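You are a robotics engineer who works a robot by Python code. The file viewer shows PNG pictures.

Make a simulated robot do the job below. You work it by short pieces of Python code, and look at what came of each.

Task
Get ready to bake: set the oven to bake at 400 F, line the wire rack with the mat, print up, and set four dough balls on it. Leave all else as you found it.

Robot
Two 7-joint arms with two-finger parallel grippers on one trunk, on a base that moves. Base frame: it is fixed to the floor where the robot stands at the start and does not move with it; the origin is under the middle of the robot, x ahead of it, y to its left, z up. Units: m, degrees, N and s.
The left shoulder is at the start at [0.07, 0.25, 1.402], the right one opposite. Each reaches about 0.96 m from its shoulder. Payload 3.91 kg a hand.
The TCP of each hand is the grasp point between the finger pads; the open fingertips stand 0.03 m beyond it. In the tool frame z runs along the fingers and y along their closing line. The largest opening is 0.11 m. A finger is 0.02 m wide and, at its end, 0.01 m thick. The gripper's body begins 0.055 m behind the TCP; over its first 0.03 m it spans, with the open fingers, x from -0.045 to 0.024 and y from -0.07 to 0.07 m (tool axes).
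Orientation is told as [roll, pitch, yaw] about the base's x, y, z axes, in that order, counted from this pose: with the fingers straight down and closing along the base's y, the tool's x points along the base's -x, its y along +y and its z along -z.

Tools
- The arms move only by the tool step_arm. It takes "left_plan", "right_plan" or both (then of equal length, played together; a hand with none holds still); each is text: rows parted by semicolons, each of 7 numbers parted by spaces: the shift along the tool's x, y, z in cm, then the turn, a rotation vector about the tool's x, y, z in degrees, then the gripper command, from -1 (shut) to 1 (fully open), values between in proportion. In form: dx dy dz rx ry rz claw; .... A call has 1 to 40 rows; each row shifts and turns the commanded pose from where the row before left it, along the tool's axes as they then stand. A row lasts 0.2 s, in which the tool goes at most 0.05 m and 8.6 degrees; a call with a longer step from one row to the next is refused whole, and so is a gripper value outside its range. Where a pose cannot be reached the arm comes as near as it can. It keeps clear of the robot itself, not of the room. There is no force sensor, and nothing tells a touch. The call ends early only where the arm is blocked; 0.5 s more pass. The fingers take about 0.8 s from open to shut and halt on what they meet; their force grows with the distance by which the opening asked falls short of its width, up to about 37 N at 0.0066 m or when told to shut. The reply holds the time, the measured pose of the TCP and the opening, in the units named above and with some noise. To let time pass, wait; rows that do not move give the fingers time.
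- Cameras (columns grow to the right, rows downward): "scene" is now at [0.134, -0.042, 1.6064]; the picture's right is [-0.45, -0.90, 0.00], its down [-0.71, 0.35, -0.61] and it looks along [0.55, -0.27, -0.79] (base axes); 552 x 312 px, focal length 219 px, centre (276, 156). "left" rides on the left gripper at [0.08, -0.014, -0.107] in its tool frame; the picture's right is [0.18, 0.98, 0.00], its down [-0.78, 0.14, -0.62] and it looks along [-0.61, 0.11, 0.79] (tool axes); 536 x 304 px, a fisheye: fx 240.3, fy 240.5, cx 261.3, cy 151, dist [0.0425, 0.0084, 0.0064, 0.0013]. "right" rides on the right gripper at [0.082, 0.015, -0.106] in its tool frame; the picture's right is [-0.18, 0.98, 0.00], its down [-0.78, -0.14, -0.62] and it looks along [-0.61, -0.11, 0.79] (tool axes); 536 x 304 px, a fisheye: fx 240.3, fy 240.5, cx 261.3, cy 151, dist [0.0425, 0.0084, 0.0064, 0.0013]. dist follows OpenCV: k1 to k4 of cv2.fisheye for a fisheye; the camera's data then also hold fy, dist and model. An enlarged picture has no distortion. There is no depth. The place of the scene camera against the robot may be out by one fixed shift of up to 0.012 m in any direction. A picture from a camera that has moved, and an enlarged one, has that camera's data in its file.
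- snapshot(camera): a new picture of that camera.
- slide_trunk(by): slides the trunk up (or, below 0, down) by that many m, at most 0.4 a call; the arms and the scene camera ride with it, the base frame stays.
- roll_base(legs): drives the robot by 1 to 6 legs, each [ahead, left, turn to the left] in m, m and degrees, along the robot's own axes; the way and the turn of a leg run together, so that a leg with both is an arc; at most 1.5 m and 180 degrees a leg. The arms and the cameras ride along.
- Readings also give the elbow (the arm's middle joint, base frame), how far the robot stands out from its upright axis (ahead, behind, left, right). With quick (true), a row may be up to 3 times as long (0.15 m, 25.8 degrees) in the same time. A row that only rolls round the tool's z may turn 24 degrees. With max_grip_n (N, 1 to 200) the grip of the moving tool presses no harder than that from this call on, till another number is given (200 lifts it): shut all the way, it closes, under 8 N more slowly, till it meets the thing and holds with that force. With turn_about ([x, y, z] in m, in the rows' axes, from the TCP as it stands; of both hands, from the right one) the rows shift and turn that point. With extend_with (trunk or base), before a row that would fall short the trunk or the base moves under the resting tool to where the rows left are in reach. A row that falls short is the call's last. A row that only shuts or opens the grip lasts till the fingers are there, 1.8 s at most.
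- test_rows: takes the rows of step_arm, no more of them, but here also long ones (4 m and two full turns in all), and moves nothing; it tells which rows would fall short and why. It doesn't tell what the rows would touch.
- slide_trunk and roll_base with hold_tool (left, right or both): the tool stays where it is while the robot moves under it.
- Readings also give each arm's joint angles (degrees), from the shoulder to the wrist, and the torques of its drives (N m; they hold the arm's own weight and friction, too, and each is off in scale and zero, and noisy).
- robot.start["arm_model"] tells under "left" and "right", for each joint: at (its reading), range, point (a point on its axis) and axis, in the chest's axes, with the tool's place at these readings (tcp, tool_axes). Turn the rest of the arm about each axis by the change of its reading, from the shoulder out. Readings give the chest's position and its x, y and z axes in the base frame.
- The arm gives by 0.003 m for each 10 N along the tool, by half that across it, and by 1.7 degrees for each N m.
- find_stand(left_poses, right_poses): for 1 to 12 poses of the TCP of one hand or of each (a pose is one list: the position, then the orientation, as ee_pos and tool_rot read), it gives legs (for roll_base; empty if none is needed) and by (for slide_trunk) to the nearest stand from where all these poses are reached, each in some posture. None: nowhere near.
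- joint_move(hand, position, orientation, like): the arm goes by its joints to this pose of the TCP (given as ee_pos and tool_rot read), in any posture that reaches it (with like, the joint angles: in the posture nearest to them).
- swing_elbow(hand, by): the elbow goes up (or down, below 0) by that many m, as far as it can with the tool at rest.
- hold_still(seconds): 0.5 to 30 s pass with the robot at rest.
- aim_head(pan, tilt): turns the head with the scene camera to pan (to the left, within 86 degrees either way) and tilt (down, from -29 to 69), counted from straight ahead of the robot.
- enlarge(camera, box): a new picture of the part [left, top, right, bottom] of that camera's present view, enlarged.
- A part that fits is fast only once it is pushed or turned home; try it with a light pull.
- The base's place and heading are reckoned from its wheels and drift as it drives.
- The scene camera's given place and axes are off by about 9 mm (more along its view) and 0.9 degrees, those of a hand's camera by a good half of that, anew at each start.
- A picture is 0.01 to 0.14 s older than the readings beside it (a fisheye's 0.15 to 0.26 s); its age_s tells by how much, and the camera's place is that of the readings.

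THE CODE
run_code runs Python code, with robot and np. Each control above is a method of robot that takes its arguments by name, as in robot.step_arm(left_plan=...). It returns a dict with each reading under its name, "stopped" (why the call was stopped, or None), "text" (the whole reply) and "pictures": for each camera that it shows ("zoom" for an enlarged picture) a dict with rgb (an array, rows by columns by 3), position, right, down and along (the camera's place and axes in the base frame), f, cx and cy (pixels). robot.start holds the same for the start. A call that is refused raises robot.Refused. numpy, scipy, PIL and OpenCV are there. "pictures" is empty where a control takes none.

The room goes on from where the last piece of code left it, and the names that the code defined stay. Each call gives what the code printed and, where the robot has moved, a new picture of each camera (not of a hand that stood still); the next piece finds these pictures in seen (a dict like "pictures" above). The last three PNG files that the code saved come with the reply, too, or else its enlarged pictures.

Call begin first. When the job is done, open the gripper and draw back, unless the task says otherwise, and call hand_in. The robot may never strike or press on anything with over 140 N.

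Request:
begin()

```text
The code runs in /workdir/runs/start0.
t: 0.0
left_ee_pos: [0.4995, 0.0423, 0.9404]
left_tool_rot: [0.1, 0.2, -0.1]
left_finger_gap: 0.11
left_joint angles: [20.1, 4.8, -38.0, 95.8, 16.7, -108.4, 40.7]
left_joint torques: [22.94, -4.44, 1.9, 10.89, -0.08, -0.12, 0.0]
left_elbow: [0.2211, 0.2709, 1.0323]
right_ee_pos: [0.3242, -0.3818, 0.9423]
right_tool_rot: [0.1, 0.1, -0.1]
right_finger_gap: 0.1101
right_joint angles: [-21.0, 28.8, 6.5, 125.3, 30.0, -102.8, 11.6]
right_joint torques: [1.96, 9.74, 3.24, 5.59, 0.0, 0.06, -0.02]
right_elbow: [-0.039, -0.4439, 1.069]
trunk travel left (down, up): [-0.837, 0.103]
robot x, y, heading: [0.0001, 0.0015, -0.0]
stands out: [0.554, 0.29, 0.342, 0.521]
chest position: [0.0033, -0.0013, 1.4016]
chest axes: [[1.0, 0.0, -0.0021], [0.0, 1.0, 0.0011], [0.0021, -0.0011, 1.0]]
head pan, tilt: [-26.5, 52.1]
at 0 s; pictures: scene, right, left
```

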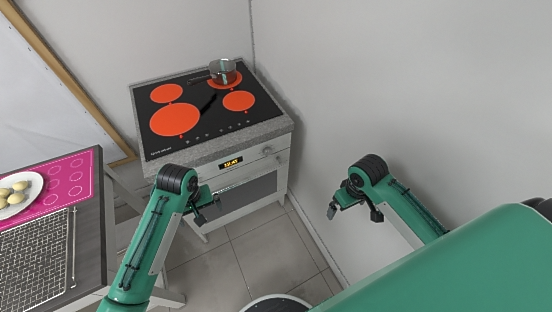

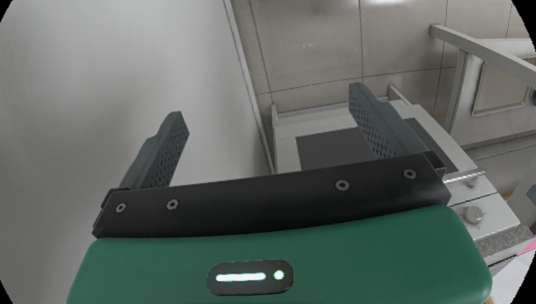

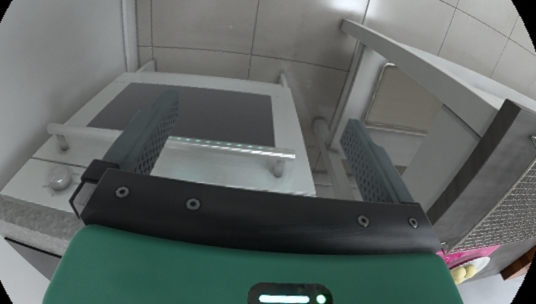

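```python
import cv2, json
from PIL import Image
print(robot.start.keys())
print({k:v for k,v in robot.start['pictures']['scene'].items() if k!='rgb'})
print(robot.start['arm_model'])
def save(p,name,scale=1):
    im=Image.fromarray(np.asarray(p['rgb']).astype(np.uint8))
    if scale!=1: im=im.resize((int(im.width*scale),int(im.height*scale)),Image.LANCZOS)
    im.save(name)
r=robot.enlarge(camera='scene',box=[180,120,310,210]); print(r['text']); save(r['pictures']['zoom'],'a.png')
r=robot.aim_head(pan=30,tilt=45); print(r['text'])
p=robot.snapshot(camera='scene')['pictures']['scene']; save(p,'b.png',2)
```

```text
dict_keys(['stopped', 'text', 't', 'left_ee_pos', 'left_tool_rot', 'left_finger_gap', 'left_joint angles', 'left_joint torques', 'left_elbow', 'right_ee_pos', 'right_tool_rot', 'right_finger_gap', 'right_joint angles', 'right_joint torques', 'right_elbow', 'trunk travel left (down, up)', 'robot x, y, heading', 'stands out', 'chest position', 'chest axes', 'head pan, tilt', 'pictures', 'arm_model'])
{'position': array([ 0.134 , -0.042 ,  1.6064]), 'right': array([-0.4461, -0.895 ,  0.    ]), 'down': array([-0.7078,  0.3528, -0.612 ]), 'along': array([ 0.5478, -0.273 , -0.7909]), 'f': 219.0, 'cx': 276.0, 'cy': 156.0, 'age_s': 0.044}
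{'left': {'at': [20.09, 4.84, -37.96, 95.82, 16.74, -108.35, 40.66], 'range': [[-66.0, 170.0], [-23.0, 147.0], [-147.0, 147.0], [2.0, 144.0], [-164.0, 164.0], [-115.0, 115.0], [-172.0, 172.0]], 'point': [[0.0671, 0.1759, 0.0003], [0.0671, 0.2515, 0.0002], [0.1084, 0.2615, -0.112], [0.2199, 0.2727, -0.3694], [0.3134, 0.1999, -0.3499], [0.4943, 0.0444, -0.27], [0.4945, 0.0443, -0.325]], 'axis': [[0.0, -1.0, 0.0011], [0.9385, 0.0004, 0.3454], [-0.3441, -0.0834, 0.9352], [-0.5543, -0.7859, -0.2741], [-0.7191, 0.618, -0.3178], [-0.6515, -0.7586, -0.0011], [-0.0031, 0.0012, 1.0]], 'slides': [False, False, False, False, False, False, False], 'tcp': [0.4949, 0.0442, -0.46], 'tool_axes': [[-1.0, 0.0, -0.0031], [0.0, 1.0, -0.0012], [0.0031, -0.0012, -1.0]]}, 'right': {'at': [-21.03, 28.75, 6.54, 125.26, 29.95, -102.84, 11.61], 'range': [[-66.0, 170.0], [-23.0, 147.0], [-147.0, 147.0], [2.0, 144.0], [-164.0, 164.0], [-115.0, 115.0], [-172.0, 172.0]], 'point': [[0.0671, -0.1729, 0.0007], [0.0671, -0.2485, 0.0007], [0.0295, -0.3063, -0.0975], [-0.0391, -0.4433, -0.3327], [0.0797, -0.429, -0.3229], [0.3198, -0.3796, -0.2664], [0.32, -0.3797, -0.3214]], 'axis': [[0.0, -1.0, 0.0011], [-0.9341, 0.0004, 0.3569], [-0.3129, -0.4819, -0.8184], [0.0642, -0.8705, 0.4881], [0.9544, 0.1964, 0.2248], [0.2012, -0.9796, 0.0018], [0.0029, -0.0012, -1.0]], 'slides': [False, False, False, False, False, False, False], 'tcp': [0.3204, -0.3798, -0.4564], 'tool_axes': [[-1.0, 0.0001, -0.0029], [0.0001, 1.0, -0.0012], [0.0029, -0.0012, -1.0]]}}
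3.47 times; it has an f, cx and cy of its own
t: 1.7
left_ee_pos: [0.4996, 0.0418, 0.9406]
left_tool_rot: [0.1, 0.2, -0.1]
left_finger_gap: 0.11
left_joint angles: [20.2, 4.8, -38.0, 95.7, 16.7, -108.4, 40.7]
left_joint torques: [23.16, -4.61, 1.96, 10.88, -0.07, -0.14, -0.03]
left_elbow: [0.2238, 0.2711, 1.0314]
right_ee_pos: [0.3243, -0.3823, 0.9423]
right_tool_rot: [0.1, 0.1, -0.1]
right_finger_gap: 0.1101
right_joint angles: [-21.0, 28.8, 6.6, 125.2, 30.1, -102.9, 11.5]
right_joint torques: [1.93, 9.86, 3.18, 5.47, -0.03, 0.05, -0.02]
right_elbow: [-0.0355, -0.446, 1.0704]
trunk travel left (down, up): [-0.837, 0.103]
robot x, y, heading: [0.0001, 0.0015, -0.0]
stands out: [0.555, 0.29, 0.341, 0.522]
chest position: [0.0033, -0.0013, 1.4016]
chest axes: [[1.0, 0.0, -0.0021], [0.0, 1.0, 0.0011], [0.0021, -0.0011, 1.0]]
head pan, tilt: [30.0, 44.9]
at 2 s; pictures: scene, a.png, b.png
```

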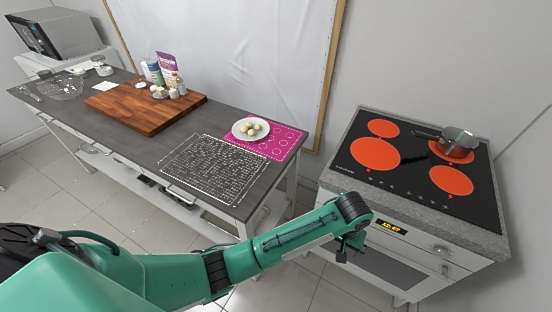

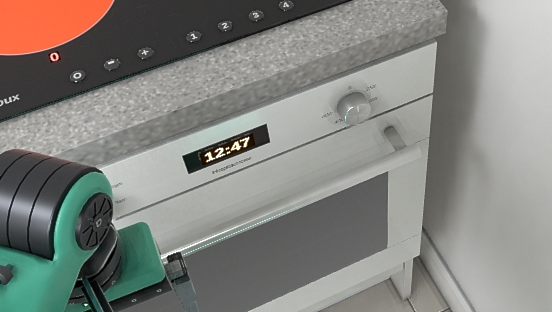

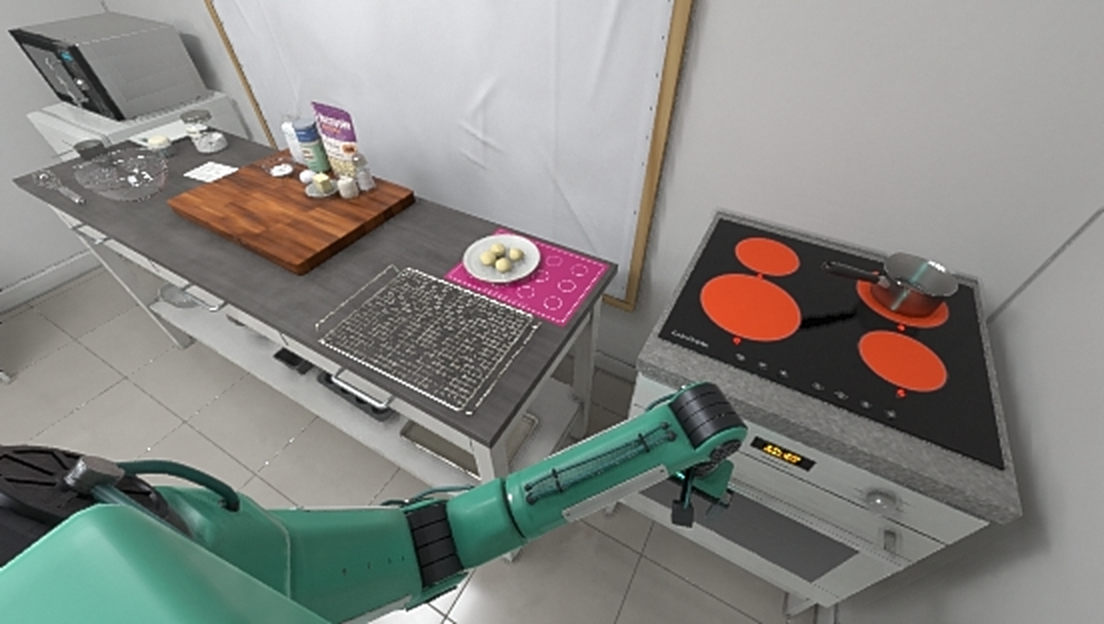

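```python
r=robot.enlarge(camera='scene',box=[205,100,325,170]); save(r['pictures']['zoom'],'a.png',2)
r=robot.enlarge(camera='scene',box=[145,110,305,220]); save(r['pictures']['zoom'],'b.png',2)
r=robot.enlarge(camera='scene',box=[400,225,480,280]); save(r['pictures']['zoom'],'c.png',2)
```

```text
at 2 s; pictures: a.png, b.png, c.png
```

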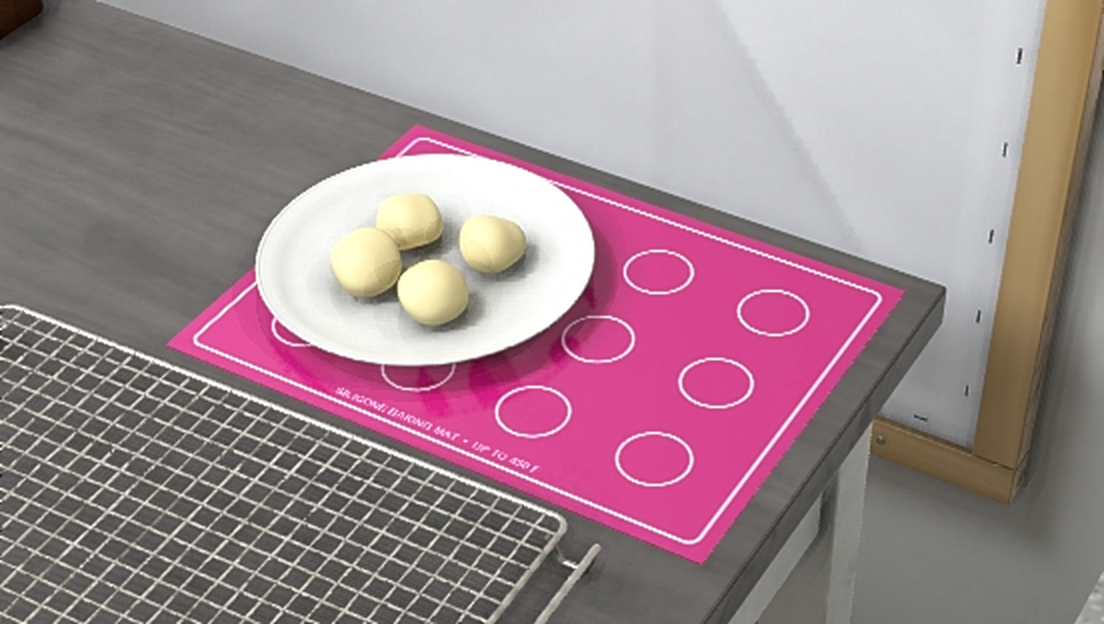

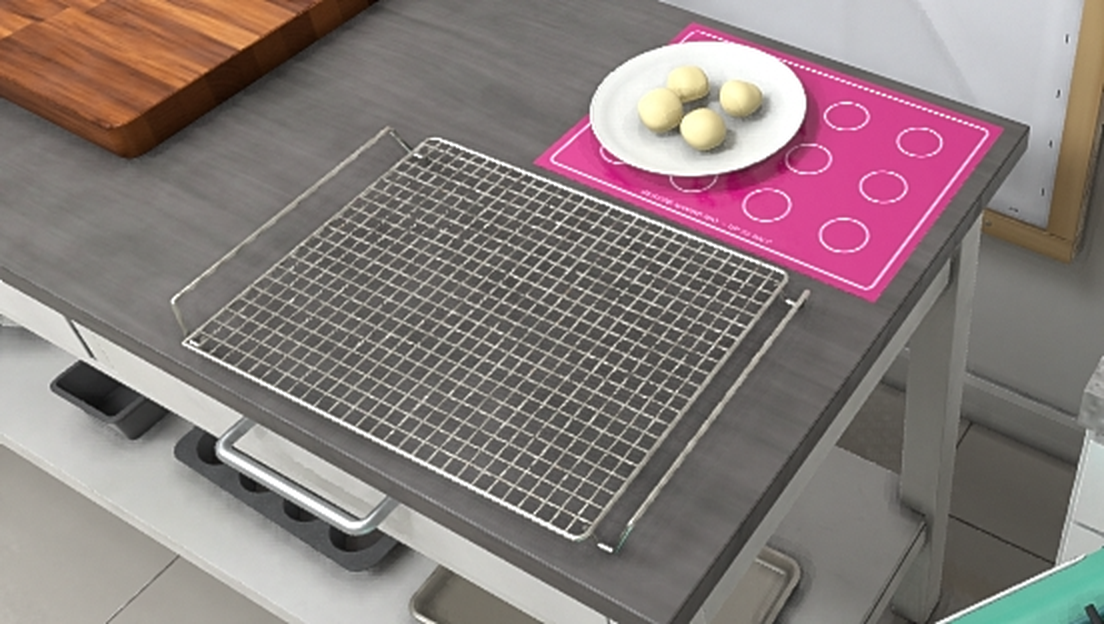

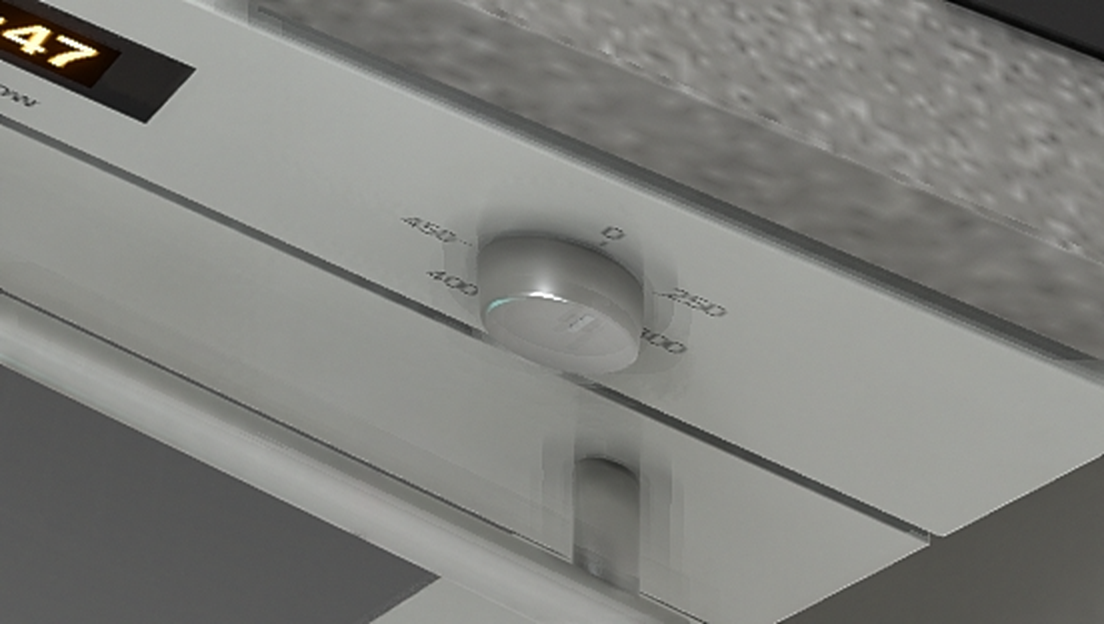

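```python
from scipy.spatial.transform import Rotation as Rot
np.set_printoptions(precision=4,suppress=True)
def ray(p,u,v):
    if p.get('model') and 'fish' in str(p.get('model')) and p.get('dist') is not None:
        K=np.array([[p['f'],0,p['cx']],[0,p.get('fy',p['f']),p['cy']],[0,0,1.]])
        x,y=cv2.fisheye.undistortPoints(np.array([[[u,v]]],float),K,np.array(p['dist'],float))[0,0]
    else:
        x=(u-p['cx'])/p['f']; y=(v-p['cy'])/p.get('fy',p['f'])
    d=np.array(p['along'])+x*np.array(p['right'])+y*np.array(p['down'])
    return np.array(p['position']),d/np.linalg.norm(d)
def onz(p,u,v,z):
    o,d=ray(p,u,v); return o+d*(z-o[2])/d[2]
def onplane(p,u,v,p0,n):
    o,d=ray(p,u,v); n=np.array(n,float); return o+d*((np.array(p0)-o)@n)/(d@n)
def proj(p,X):
    X=np.array(X,float)-np.array(p['position'])
    c=np.array([X@np.array(p['right']),X@np.array(p['down']),X@np.array(p['along'])])
    if p.get('model') and 'fish' in str(p.get('model')) and p.get('dist') is not None:
        r=np.hypot(c[0],c[1]); th=np.arctan2(r,c[2]); k=p['dist']
        td=th*(1+k[0]*th**2+k[1]*th**4+k[2]*th**6+k[3]*th**8)
        s=td/max(r,1e-9)
        return np.array([p['cx']+p['f']*c[0]*s,p['cy']+p.get('fy',p['f'])*c[1]*s])
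    return np.array([p['cx']+p['f']*c[0]/c[2],p['cy']+p.get('fy',p['f'])*c[1]/c[2]])
def tri(obs):
    A=np.zeros((3,3));b=np.zeros(3);rs=[]
    for p,u,v in obs:
        o,d=ray(p,u,v);M=np.eye(3)-np.outer(d,d);A+=M;b+=M@o;rs.append((o,M))
    X=np.linalg.solve(A,b)
    return X,[float(np.linalg.norm(M@(X-o))) for o,M in rs]
def snap(c): return robot.snapshot(camera=c)['pictures'][c]
def zoom(c,box): return robot.enlarge(camera=c,box=[int(b) for b in box])['pictures']['zoom']
def meta(p): return {k:v for k,v in p.items() if k!='rgb'}
S0=robot.start['pictures']['scene']; S1=snap('scene')
print(meta(S1)); print(meta(robot.start['pictures']['left']))
for name,a,b in [('hob FL',(144,162),(329,168)),('hob FR',(286,114),(502,234)),('hob BL',(131,88),(360,109)),('knob',(267,151),(440,251))]:
    print(name,tri([(S0,*a),(S1,*b)]), onz(S0,*a,0.9), onz(S1,*b,0.9))
for nm,a in [('floor oven FL leg',(207,242)),('floor oven FR',(283,205)),('wall',(350,283))]:
    print(nm,onz(S0,*a,0))
ims=[]
for pan,tilt in [(85,40),(-85,45),(0,69),(70,69)]:
    robot.aim_head(pan=pan,tilt=tilt); ims.append(snap('scene'))
look=ims
Image.fromarray(np.vstack([np.hstack([ims[0]['rgb'],ims[1]['rgb']]),np.hstack([ims[2]['rgb'],ims[3]['rgb']])])).save('a.png')
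```

```text
{'position': array([0.1391, 0.0477, 1.6184]), 'right': array([ 0.4993, -0.8664, -0.002 ]), 'down': array([-0.6131, -0.3517, -0.7074]), 'along': array([ 0.6122,  0.3544, -0.7068]), 'f': 219.0, 'cx': 276.0, 'cy': 156.0, 'age_s': 0.038}
{'position': array([0.4187, 0.0259, 1.0472]), 'right': array([-0.1791,  0.9838,  0.0025]), 'down': array([0.7763, 0.1398, 0.6147]), 'along': array([ 0.6044,  0.112 , -0.7888]), 'f': 240.3, 'cx': 261.3, 'cy': 151.0, 'fy': 240.5, 'dist': array([0.0425, 0.0084, 0.0064, 0.0013]), 'model': 'fisheye', 'age_s': 0.212}
hob FL (array([0.6485, 0.1378, 1.0802]), [0.003598401083071949, 0.0035984010830716704]) [0.8313 0.1995 0.9   ] [0.8126 0.1685 0.9   ]
hob FR (array([ 0.7401, -0.3912,  0.9871]), [0.0027112578402938747, 0.002711257840293708]) [ 0.8295 -0.4421  0.9   ] [ 0.8188 -0.4495  0.9   ]
hob BL (array([1.0531, 0.1415, 1.0811]), [0.005163328609030604, 0.005163328609030497]) [1.3836 0.2049 0.9   ] [1.3481 0.1738 0.9   ]
knob (array([ 0.6029, -0.2391,  0.9728]), [0.00491335659090797, 0.004913356590907767]) [ 0.6634 -0.2641  0.9   ] [ 0.6487 -0.2686  0.9   ]
floor oven FL leg [0.7733 0.1878 0.    ]
floor oven FR [ 0.7836 -0.4275  0.    ]
wall [ 0.1152 -0.5619  0.    ]
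at 10 s; pictures: scene, a.png
```

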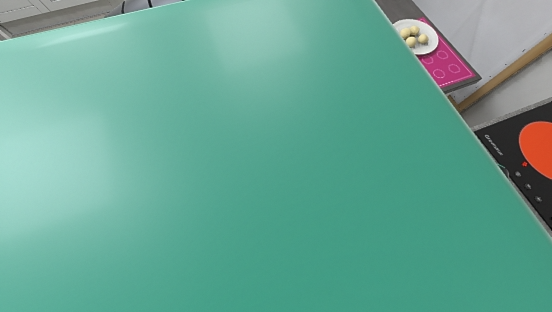

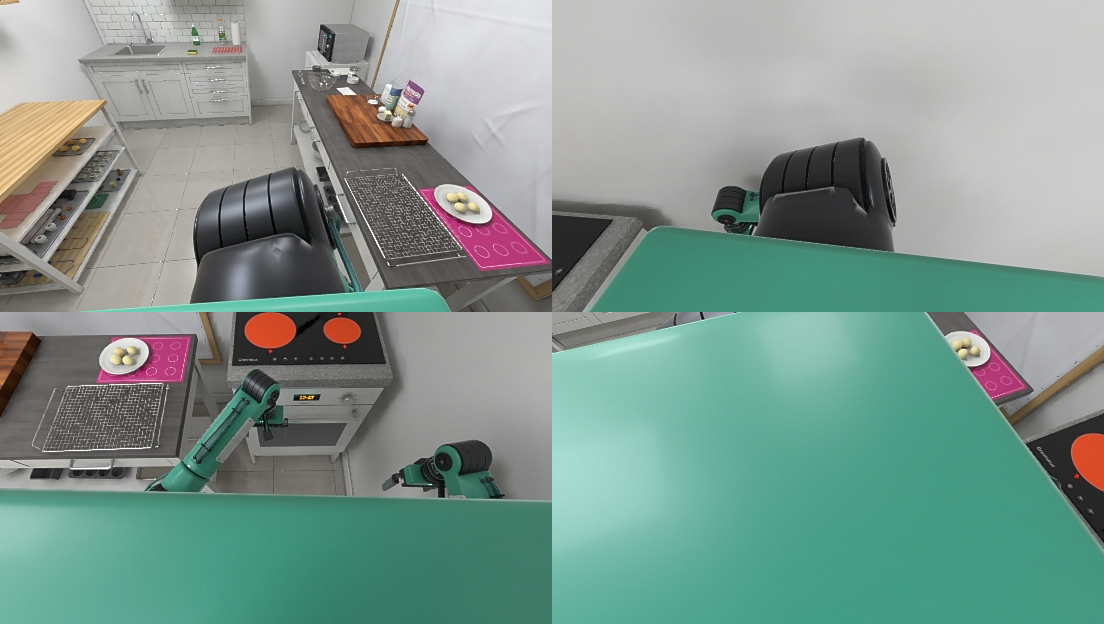

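```python
R0=np.diag([-1.,1,-1])
def rpy2R(rpy): return Rot.from_euler('xyz',rpy,degrees=True).as_matrix()@R0
def R2rpy(R): return Rot.from_matrix(R@R0.T).as_euler('xyz',degrees=True)
ST={}
GR={'left':1.0,'right':1.0}
def upd(r):
    for k,v in r.items():
        if k not in('pictures','text','arm_model'): ST[k]=v
    return r
def refresh(): return upd(robot.hold_still(seconds=0.5))
def pose(h): return np.array(ST[h+'_ee_pos'],float),rpy2R(ST[h+'_tool_rot'])
def mkrows(p,R,wps,g0,step=0.04,ang=7.0):
    rows=[];g=g0
    for wp in wps:
        p1=p if wp[0] is None else np.array(wp[0],float)
        R1=R if wp[1] is None else (np.array(wp[1]) if np.ndim(wp[1])==2 else rpy2R(wp[1]))
        if len(wp)>2 and wp[2] is not None: g=wp[2]
        rv=Rot.from_matrix(R.T@R1).as_rotvec()
        n=max(1,int(np.ceil(np.linalg.norm(p1-p)/step-1e-6)),int(np.ceil(np.degrees(np.linalg.norm(rv))/ang-1e-6)))
        if len(wp)>3: n=max(n,wp[3])
        dp=(p1-p)/n; dR=Rot.from_rotvec(rv/n).as_matrix()
        for i in range(n):
            rows.append(list(R.T@dp*100)+list(np.degrees(rv/n))+[g]); R=R@dR
        p=p1;R=R1
    return rows,g
def txt(rows): return '; '.join(' '.join('%.4f'%x for x in r) for r in rows)
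def show(h=None):
    for k in ([h] if h else ['left','right']):
        print(k,np.array(ST[k+'_ee_pos']),ST[k+'_tool_rot'],'gap',ST[k+'_finger_gap'],'q',ST[k+'_joint angles'],'elb',ST[k+'_elbow'])
def path(h,wps,step=0.04,ang=7.0,quiet=False,**kw):
    p,R=pose(h); rows,g=mkrows(p,R,wps,GR[h],step,ang); r=None
    for i in range(0,len(rows),40):
        r=upd(robot.step_arm(**{h+'_plan':txt(rows[i:i+40])},**kw))
        GR[h]=rows[i:i+40][-1][6]
        if r['stopped']: print('STOPPED',r['stopped']); break
    if not quiet: show(h)
    return r
def go(h,p=None,R=None,g=None,**kw): return path(h,[(p,R,g)],**kw)
def test(h,wps,step=0.04,ang=7.0):
    p,R=pose(h); rows,g=mkrows(p,R,wps,GR[h],step,ang)
    if len(rows)>40: rows,g=mkrows(p,R,wps,GR[h],step*3,ang*3)
    r=robot.test_rows(**{h+'_plan':txt(rows)}); print(r['text']); return r
def grip(h,g,n=1,**kw):
    GR[h]=g; r=upd(robot.step_arm(**{h+'_plan':txt([[0]*6+[g]]*n)},**kw)); print('gap',ST[h+'_finger_gap'],r['stopped']); return r
def gapcmd(w): return w/0.055-1
upd(robot.aim_head(pan=0,tilt=48))
r=go('left',[0.33,0.25,1.02])
print(r['text'])
A1=snap('scene'); save(A1,'a.png',2)
```

```text
left [0.3275 0.2522 1.0202] [0.0, 0.1, -0.1] gap 0.11 q [5.1, 48.5, -33.6, 137.1, 43.8, -104.6, 55.5] elb [0.1117, 0.5429, 1.1297]
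t: 13.8
left_ee_pos: [0.3275, 0.2522, 1.0202]
left_tool_rot: [0.0, 0.1, -0.1]
left_finger_gap: 0.11
left_joint angles: [5.1, 48.5, -33.6, 137.1, 43.8, -104.6, 55.5]
left_joint torques: [11.6, 12.37, 3.59, 8.13, -0.06, 0.0, -0.05]
left_elbow: [0.1117, 0.5429, 1.1297]
right_ee_pos: [0.324, -0.38, 0.9433]
right_tool_rot: [0.0, 0.1, -0.1]
right_finger_gap: 0.1101
right_joint angles: [-20.9, 28.8, 6.5, 125.0, 30.1, -102.9, 11.6]
right_joint torques: [2.44, 10.31, 3.16, 5.31, -0.08, -0.02, 0.02]
right_elbow: [-0.0359, -0.4426, 1.0712]
left joints allow a turn about the tool's z of: [250.0, -130.0]
trunk travel left (down, up): [-0.837, 0.103]
robot x, y, heading: [0.0001, 0.0015, -0.0]
stands out: [0.382, 0.29, 0.625, 0.519]
chest position: [0.0006, 0.0012, 1.4021]
chest axes: [[1.0, -0.0002, -0.0009], [0.0002, 1.0, -0.0008], [0.0009, 0.0008, 1.0]]
head pan, tilt: [0.0, 47.9]
at 14 s; pictures: scene, left, a.png
```

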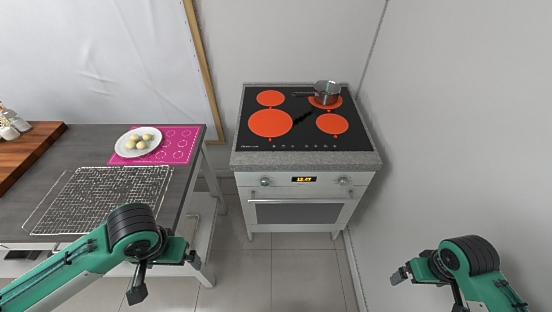

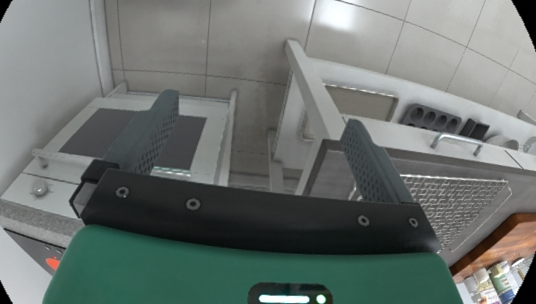

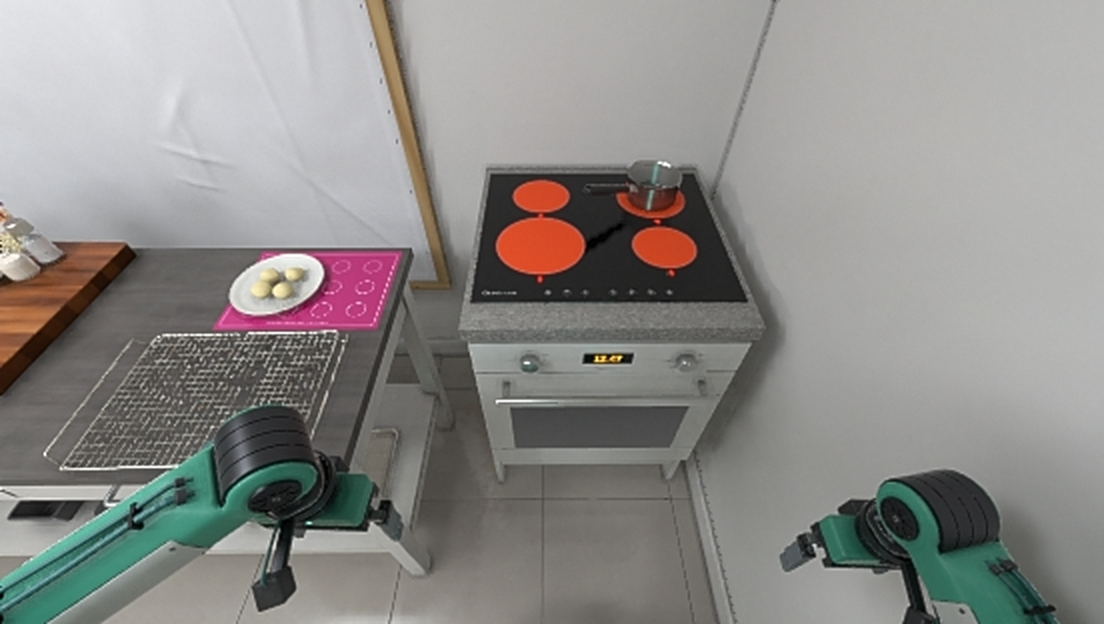

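```python
Z1=zoom('scene',[240,165,290,197]); save(Z1,'a.png',2)
Z2=zoom('scene',[318,165,368,197]); save(Z2,'b.png',2)
Z3=zoom('scene',[225,75,390,175]); save(Z3,'c.png',2)
print(meta(Z1))
```

```text
{'position': array([0.1468, 0.0013, 1.6135]), 'right': array([ 0.0005, -1.    ,  0.0008]), 'down': array([-0.743 , -0.0009, -0.6693]), 'along': array([ 0.6693, -0.0003, -0.743 ]), 'f': 2135.3, 'cx': 383.2, 'cy': -87.8, 'age_s': 0.019}
at 14 s; pictures: a.png, b.png, c.png
```

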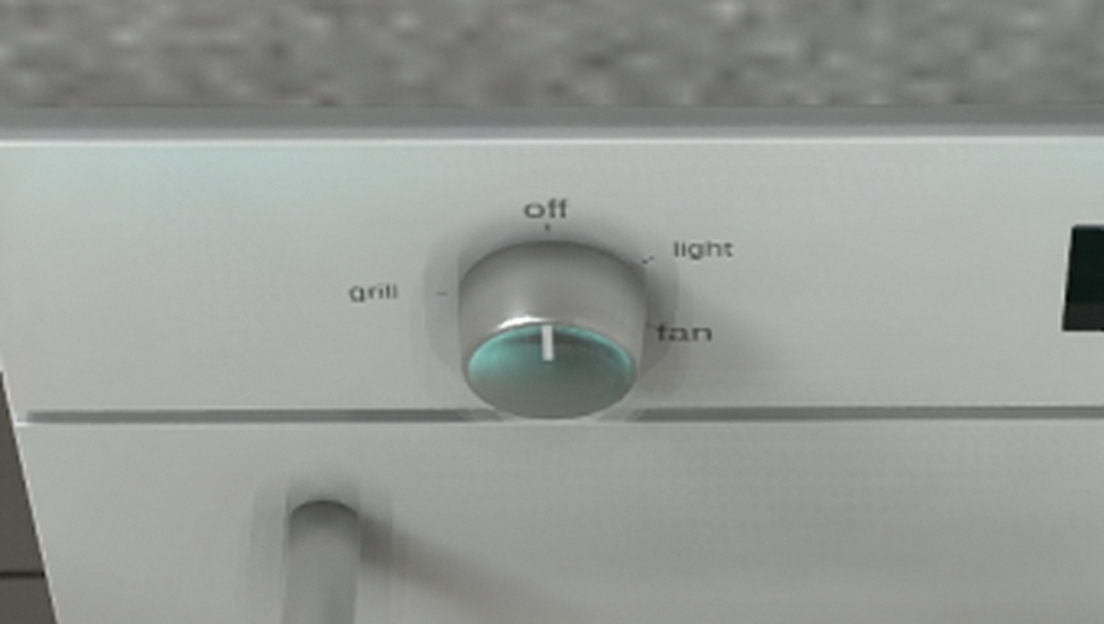

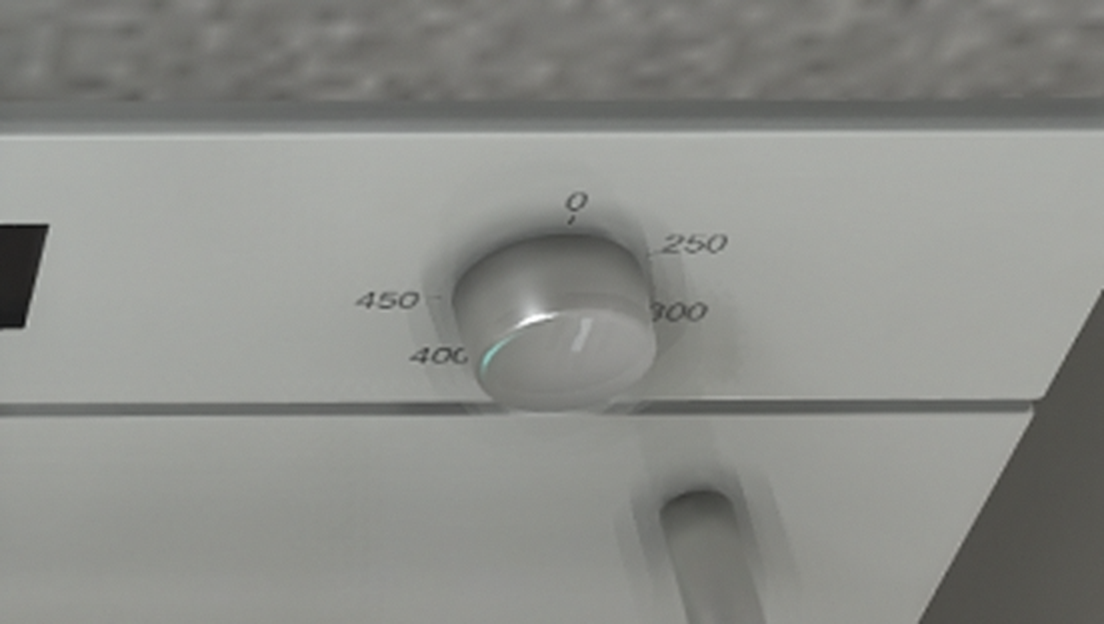

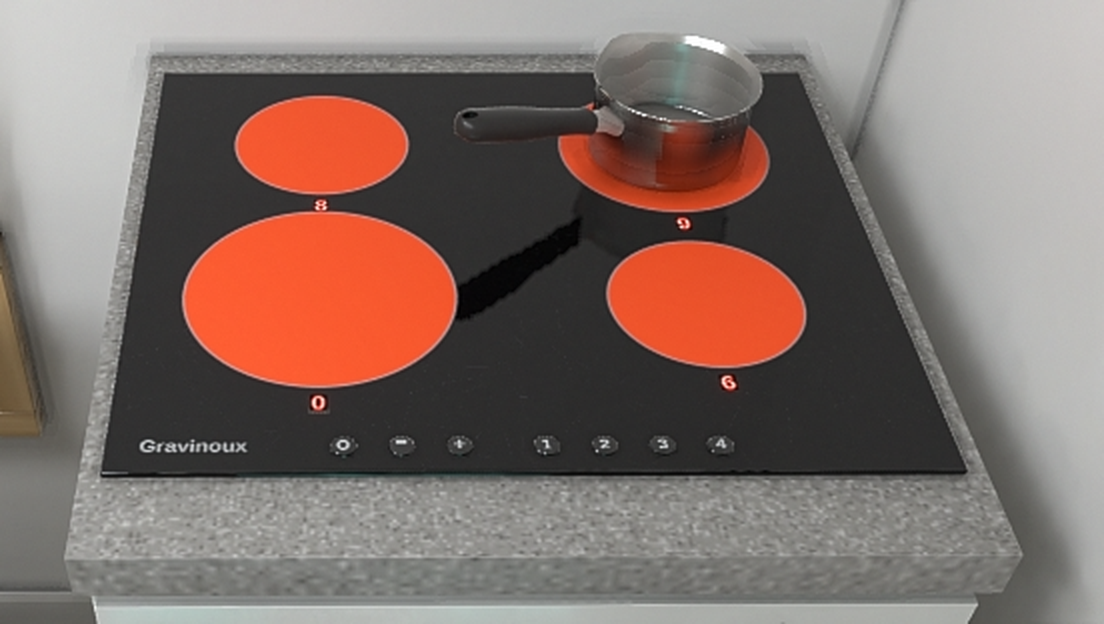

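```python
T0=zoom('scene',[15,115,215,250]); save(T0,'a.png',2)
T0b=zoom('scene',[100,115,215,175])
go('left',[0.36,0.30,1.18])
r=upd(robot.roll_base(legs=[[0,0.15,0]])); print(r['text'])
A2=snap('scene'); save(A2,'b.png',2)
```

```text
left [0.3587 0.2963 1.1767] [0.0, 0.2, -0.1] gap 0.11 q [38.0, 66.9, -39.6, 141.5, 79.1, -104.5, 64.8] elb [0.1859, 0.6128, 1.2802]
t: 17.7
left_ee_pos: [0.3593, 0.4452, 1.1785]
left_tool_rot: [0.1, 0.2, -0.2]
left_finger_gap: 0.11
left_joint angles: [38.0, 66.9, -39.5, 141.6, 79.2, -104.6, 64.8]
left_joint torques: [16.61, 12.21, 4.78, 2.91, -0.03, -0.23, 0.06]
left_elbow: [0.1871, 0.7642, 1.2789]
right_ee_pos: [0.3239, -0.2327, 0.9435]
right_tool_rot: [0.0, 0.1, -0.2]
right_finger_gap: 0.1101
right_joint angles: [-20.9, 28.7, 6.5, 125.0, 30.0, -102.8, 11.5]
right_joint torques: [1.96, 10.1, 3.44, 5.24, 0.04, 0.07, -0.05]
right_elbow: [-0.0355, -0.2966, 1.0687]
trunk travel left (down, up): [-0.838, 0.102]
robot x, y, heading: [-0.0004, 0.1465, -0.1]
stands out: [0.411, 0.29, 0.693, 0.52]
chest position: [0.0022, 0.1487, 1.4027]
chest axes: [[1.0, -0.0024, -0.0018], [0.0024, 1.0, -0.0001], [0.0018, 0.0001, 1.0]]
head pan, tilt: [0.0, 47.9]
at 18 s; pictures: scene, right, left, a.png, b.png
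```

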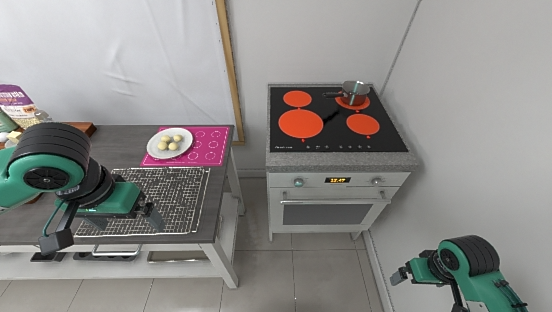

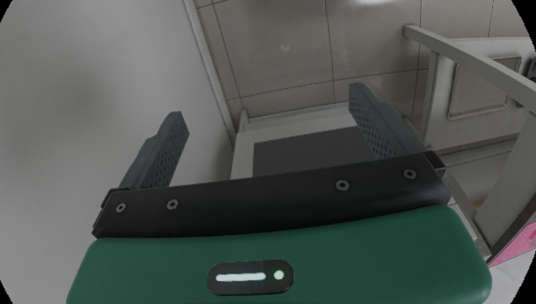

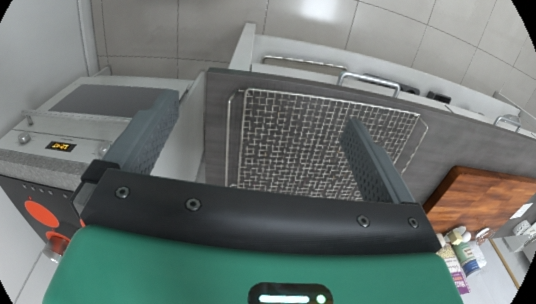

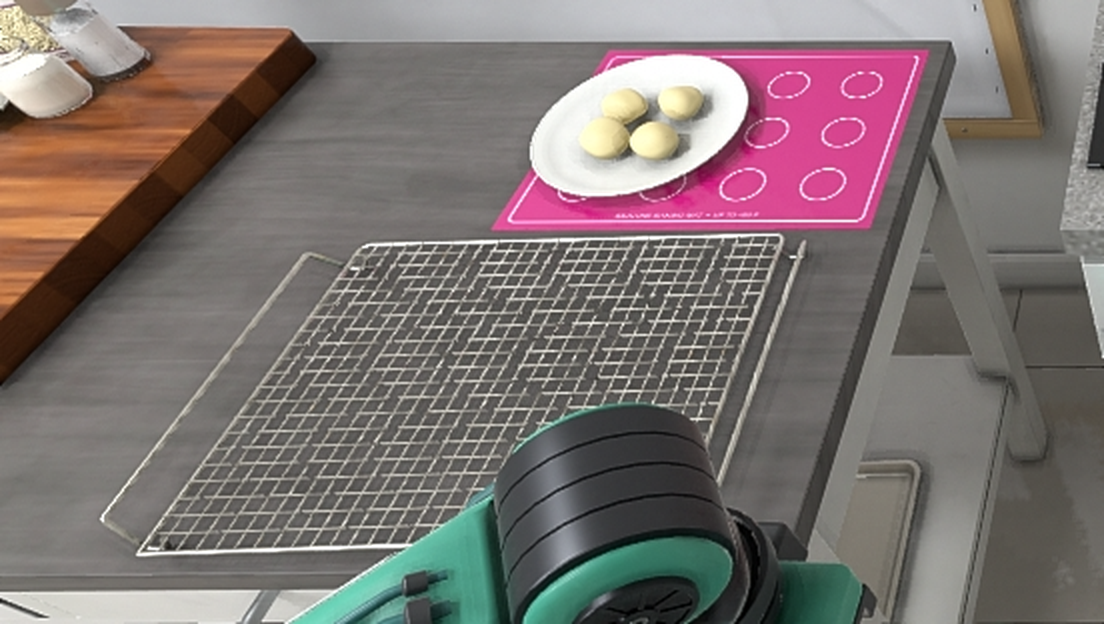

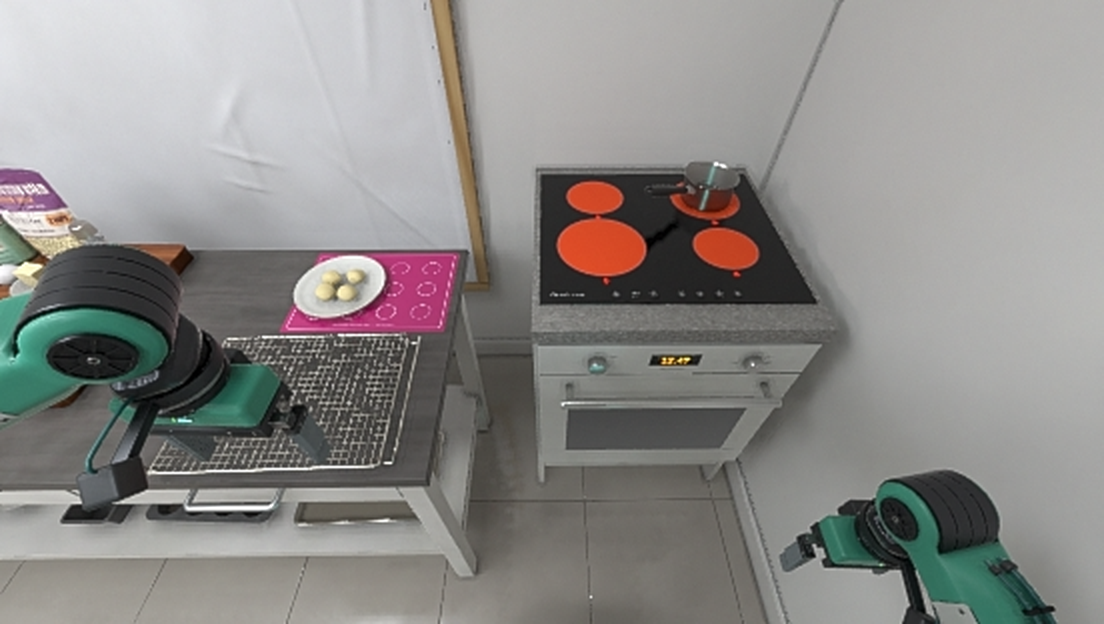

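```python
Z1b=zoom('scene',[275,165,325,197]); save(Z1b,'a.png',2)
Z2b=zoom('scene',[352,165,402,197]); save(Z2b,'b.png',2)
for name,a,b in [('table BR',(412,249),(467,251)),('mat FL',(214,330),(281,333)),('mat FR',(377,330),(443,333)),('mat BR',(402,251),(459,253)),('counter FL top',(459,330),(532,332)),('knobL',(530,366),(597,367)),('knobR',(687,364),(753,366)),('handle L',(497,401),(562,403)),('leg',(420,574),(465,576))]:
    print(name,tri([(A1,a[0]/2,a[1]/2),(A2,b[0]/2,b[1]/2)]))
```

```text
table BR (array([1.0473, 0.3727, 0.8599]), [0.002162828699860241, 0.0021628286998606676])
mat FL (array([0.7536, 0.7367, 0.8771]), [0.0022115055312128848, 0.0022115055312130617])
mat FR (array([0.7648, 0.3891, 0.8633]), [0.002667968353808537, 0.0026679683538085737])
mat BR (array([1.0123, 0.3854, 0.8826]), [0.0020387997181279885, 0.0020387997181276272])
counter FL top (array([0.7081, 0.188 , 0.9338]), [0.0015350717338469344, 0.001535071733846817])
knobL (array([0.7014, 0.0492, 0.8196]), [0.0007971909333376089, 0.0007971909333378028])
knobR (array([ 0.7119, -0.2996,  0.8101]), [0.0023265634263449305, 0.002326563426345144])
handle L (array([0.6587, 0.1253, 0.7415]), [0.001848197568418096, 0.0018481975684182476])
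leg (array([ 0.467 ,  0.4328, -0.0283]), [0.0023987643775336123, 0.0023987643775335576])
at 18 s; pictures: a.png, b.png
```

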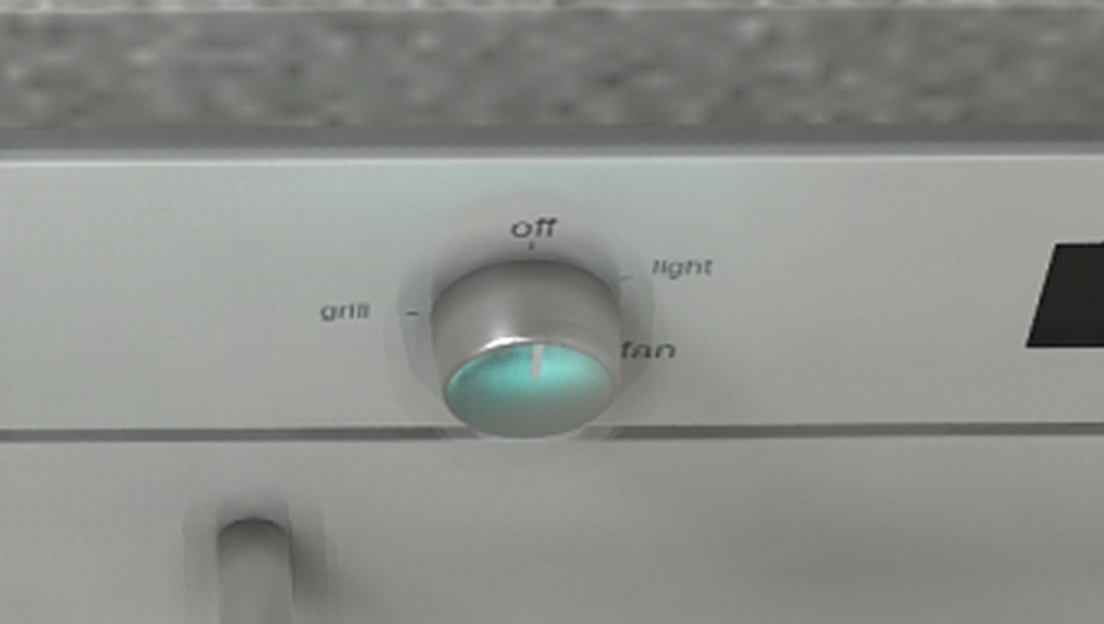

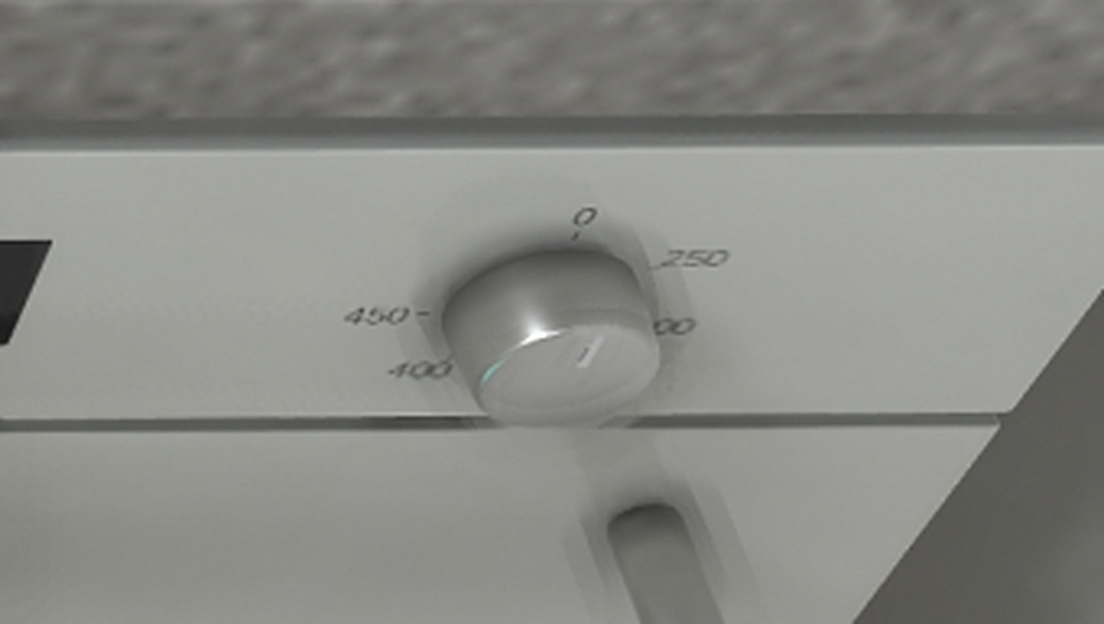

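```python
upd(robot.slide_trunk(by=-0.15)); show()
test('right',[([0.45,-0.15,0.82],[0,-45,0]),([0.57,0.04,0.82],[0,-90,0])])
```

```text
left [0.3595 0.4453 1.0286] [0.0, 0.2, -0.2] gap 0.11 q [37.7, 66.8, -39.6, 141.5, 78.8, -104.5, 64.7] elb [0.1847, 0.7598, 1.1329]
right [ 0.3229 -0.2331  0.7948] [0.0, 0.1, -0.2] gap 0.1101 q [-21.0, 28.6, 6.4, 124.7, 29.8, -102.5, 11.4] elb [-0.0376, -0.2927, 0.9213]
every row is in reach
at 20 s; pictures: scene, right, left
```

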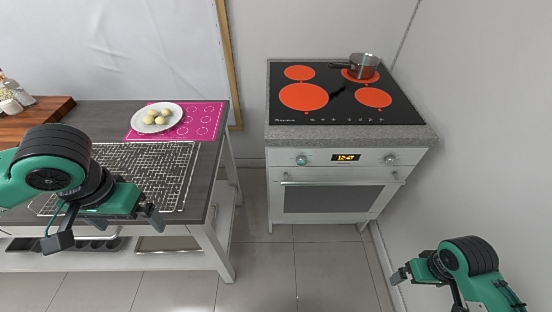

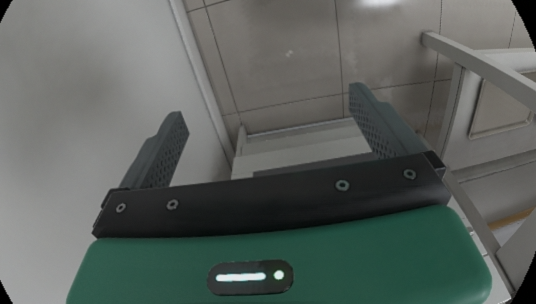

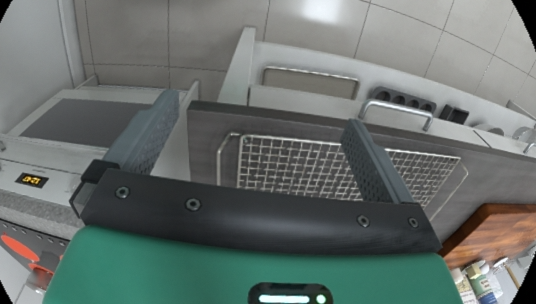

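```python
r=path('right',[([0.45,-0.15,0.82],[0,-45,0]),([0.56,0.045,0.82],[0,-90,0])])
print(r['text'])
K1=snap('right'); save(K1,'a.png',2)
```

```text
right [0.5604 0.0456 0.8184] [9.1, -89.7, -9.3] gap 0.1101 q [-7.8, 2.4, -24.7, 95.7, -95.8, -24.9, 95.3] elb [0.0323, -0.1091, 0.853]
t: 25.2
left_ee_pos: [0.3583, 0.4442, 1.027]
left_tool_rot: [0.0, 0.2, -0.2]
left_finger_gap: 0.11
left_joint angles: [38.0, 66.7, -39.5, 141.6, 79.2, -104.8, 64.9]
left_joint torques: [17.44, 13.23, 4.59, 3.11, -0.09, -0.12, -0.01]
left_elbow: [0.1889, 0.7638, 1.1253]
right_ee_pos: [0.5604, 0.0456, 0.8184]
right_tool_rot: [9.1, -89.7, -9.3]
right_finger_gap: 0.1101
right_joint angles: [-7.8, 2.4, -24.7, 95.7, -95.8, -24.9, 95.3]
right_joint torques: [5.6, -3.57, -0.52, 7.26, -0.35, 0.03, -0.03]
right_elbow: [0.0323, -0.1091, 0.853]
right joints allow a turn about the tool's z of: [70.0, -110.0]
trunk travel left (down, up): [-0.688, 0.252]
robot x, y, heading: [-0.0004, 0.1463, -0.1]
stands out: [0.59, 0.29, 0.693, 0.323]
chest position: [0.0028, 0.1494, 1.2542]
chest axes: [[1.0, -0.0024, -0.0021], [0.0024, 1.0, -0.0012], [0.0021, 0.0012, 1.0]]
head pan, tilt: [0.0, 47.9]
at 25 s; pictures: scene, right, a.png
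```

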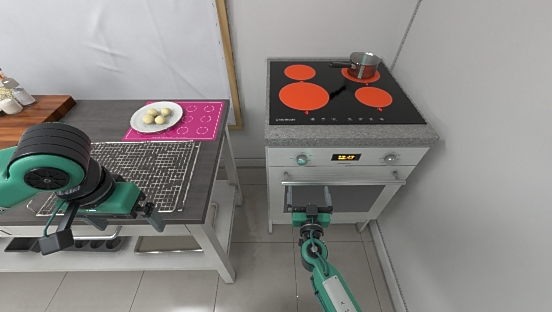

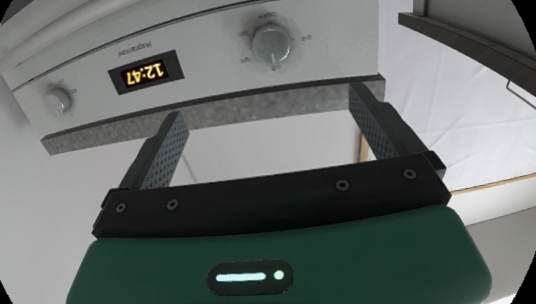

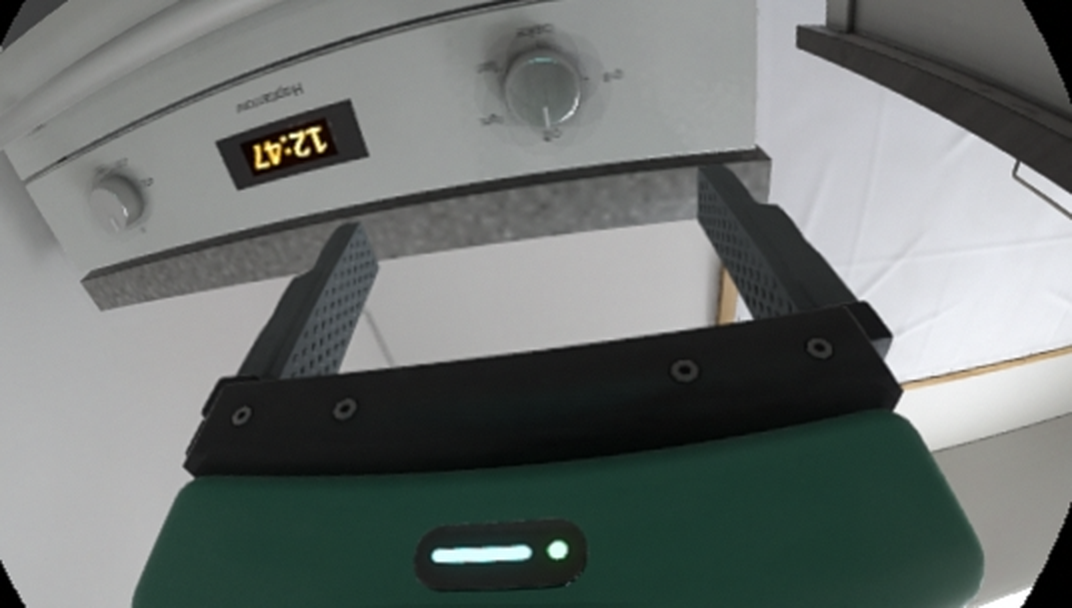

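```python
def savegrid(ps,name,cols=2,scale=1):
    ims=[np.asarray(p['rgb'] if isinstance(p,dict) else p).astype(np.uint8) for p in ps]
    H=max(i.shape[0] for i in ims);W=max(i.shape[1] for i in ims)
    rows=(len(ims)+cols-1)//cols; out=np.zeros((H*rows,W*cols,3),np.uint8)
    for k,i in enumerate(ims): out[(k//cols)*H:(k//cols)*H+i.shape[0],(k%cols)*W:(k%cols)*W+i.shape[1]]=i
    im=Image.fromarray(out)
    if scale!=1: im=im.resize((int(im.width*scale),int(im.height*scale)),Image.LANCZOS)
    im.save(name)
def zoomat(c,X,half=45,p=None):
    p=p or snap(c); u,v=proj(p,X); H,W=p['rgb'].shape[:2]
    hh=half*H/W
    u=min(max(u,half),W-half); v=min(max(v,hh),H-hh)
    return zoom(c,[u-half,v-hh,u+half,v+hh])
KL=np.array([0.695,0.049,0.825])
Ka=zoomat('right',KL,60); save(Ka,'a.png',2); print(meta(Ka))
go('right',[0.57,-0.06,0.85],[0,-90,0])
Kb=zoomat('right',KL,60); save(Kb,'b.png',2)
go('right',[0.57,0.11,0.90],[0,-75,0])
Kc=zoomat('right',KL,60); save(Kc,'c.png',2)
```

```text
{'position': array([0.4525, 0.0599, 0.7368]), 'right': array([0.0027, 0.9842, 0.1776]), 'down': array([-0.6111, -0.1389,  0.7794]), 'along': array([ 0.7915, -0.1106,  0.601 ]), 'f': 989.5, 'cx': 246.1, 'cy': 596.9, 'age_s': 0.177}
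right [ 0.5673 -0.0609  0.8527] [-175.3, -89.9, 175.4] gap 0.1101 q [-10.0, 9.5, -14.4, 103.9, -78.1, -16.1, 84.4] elb [0.0178, -0.1615, 0.8622]
right [0.5689 0.1113 0.8971] [-1.2, -75.2, 1.3] gap 0.1101 q [0.6, 0.9, -34.9, 107.7, -47.9, -47.4, 47.8] elb [0.0911, -0.095, 0.8546]
at 28 s; pictures: scene, right, a.png, b.png, c.png
```

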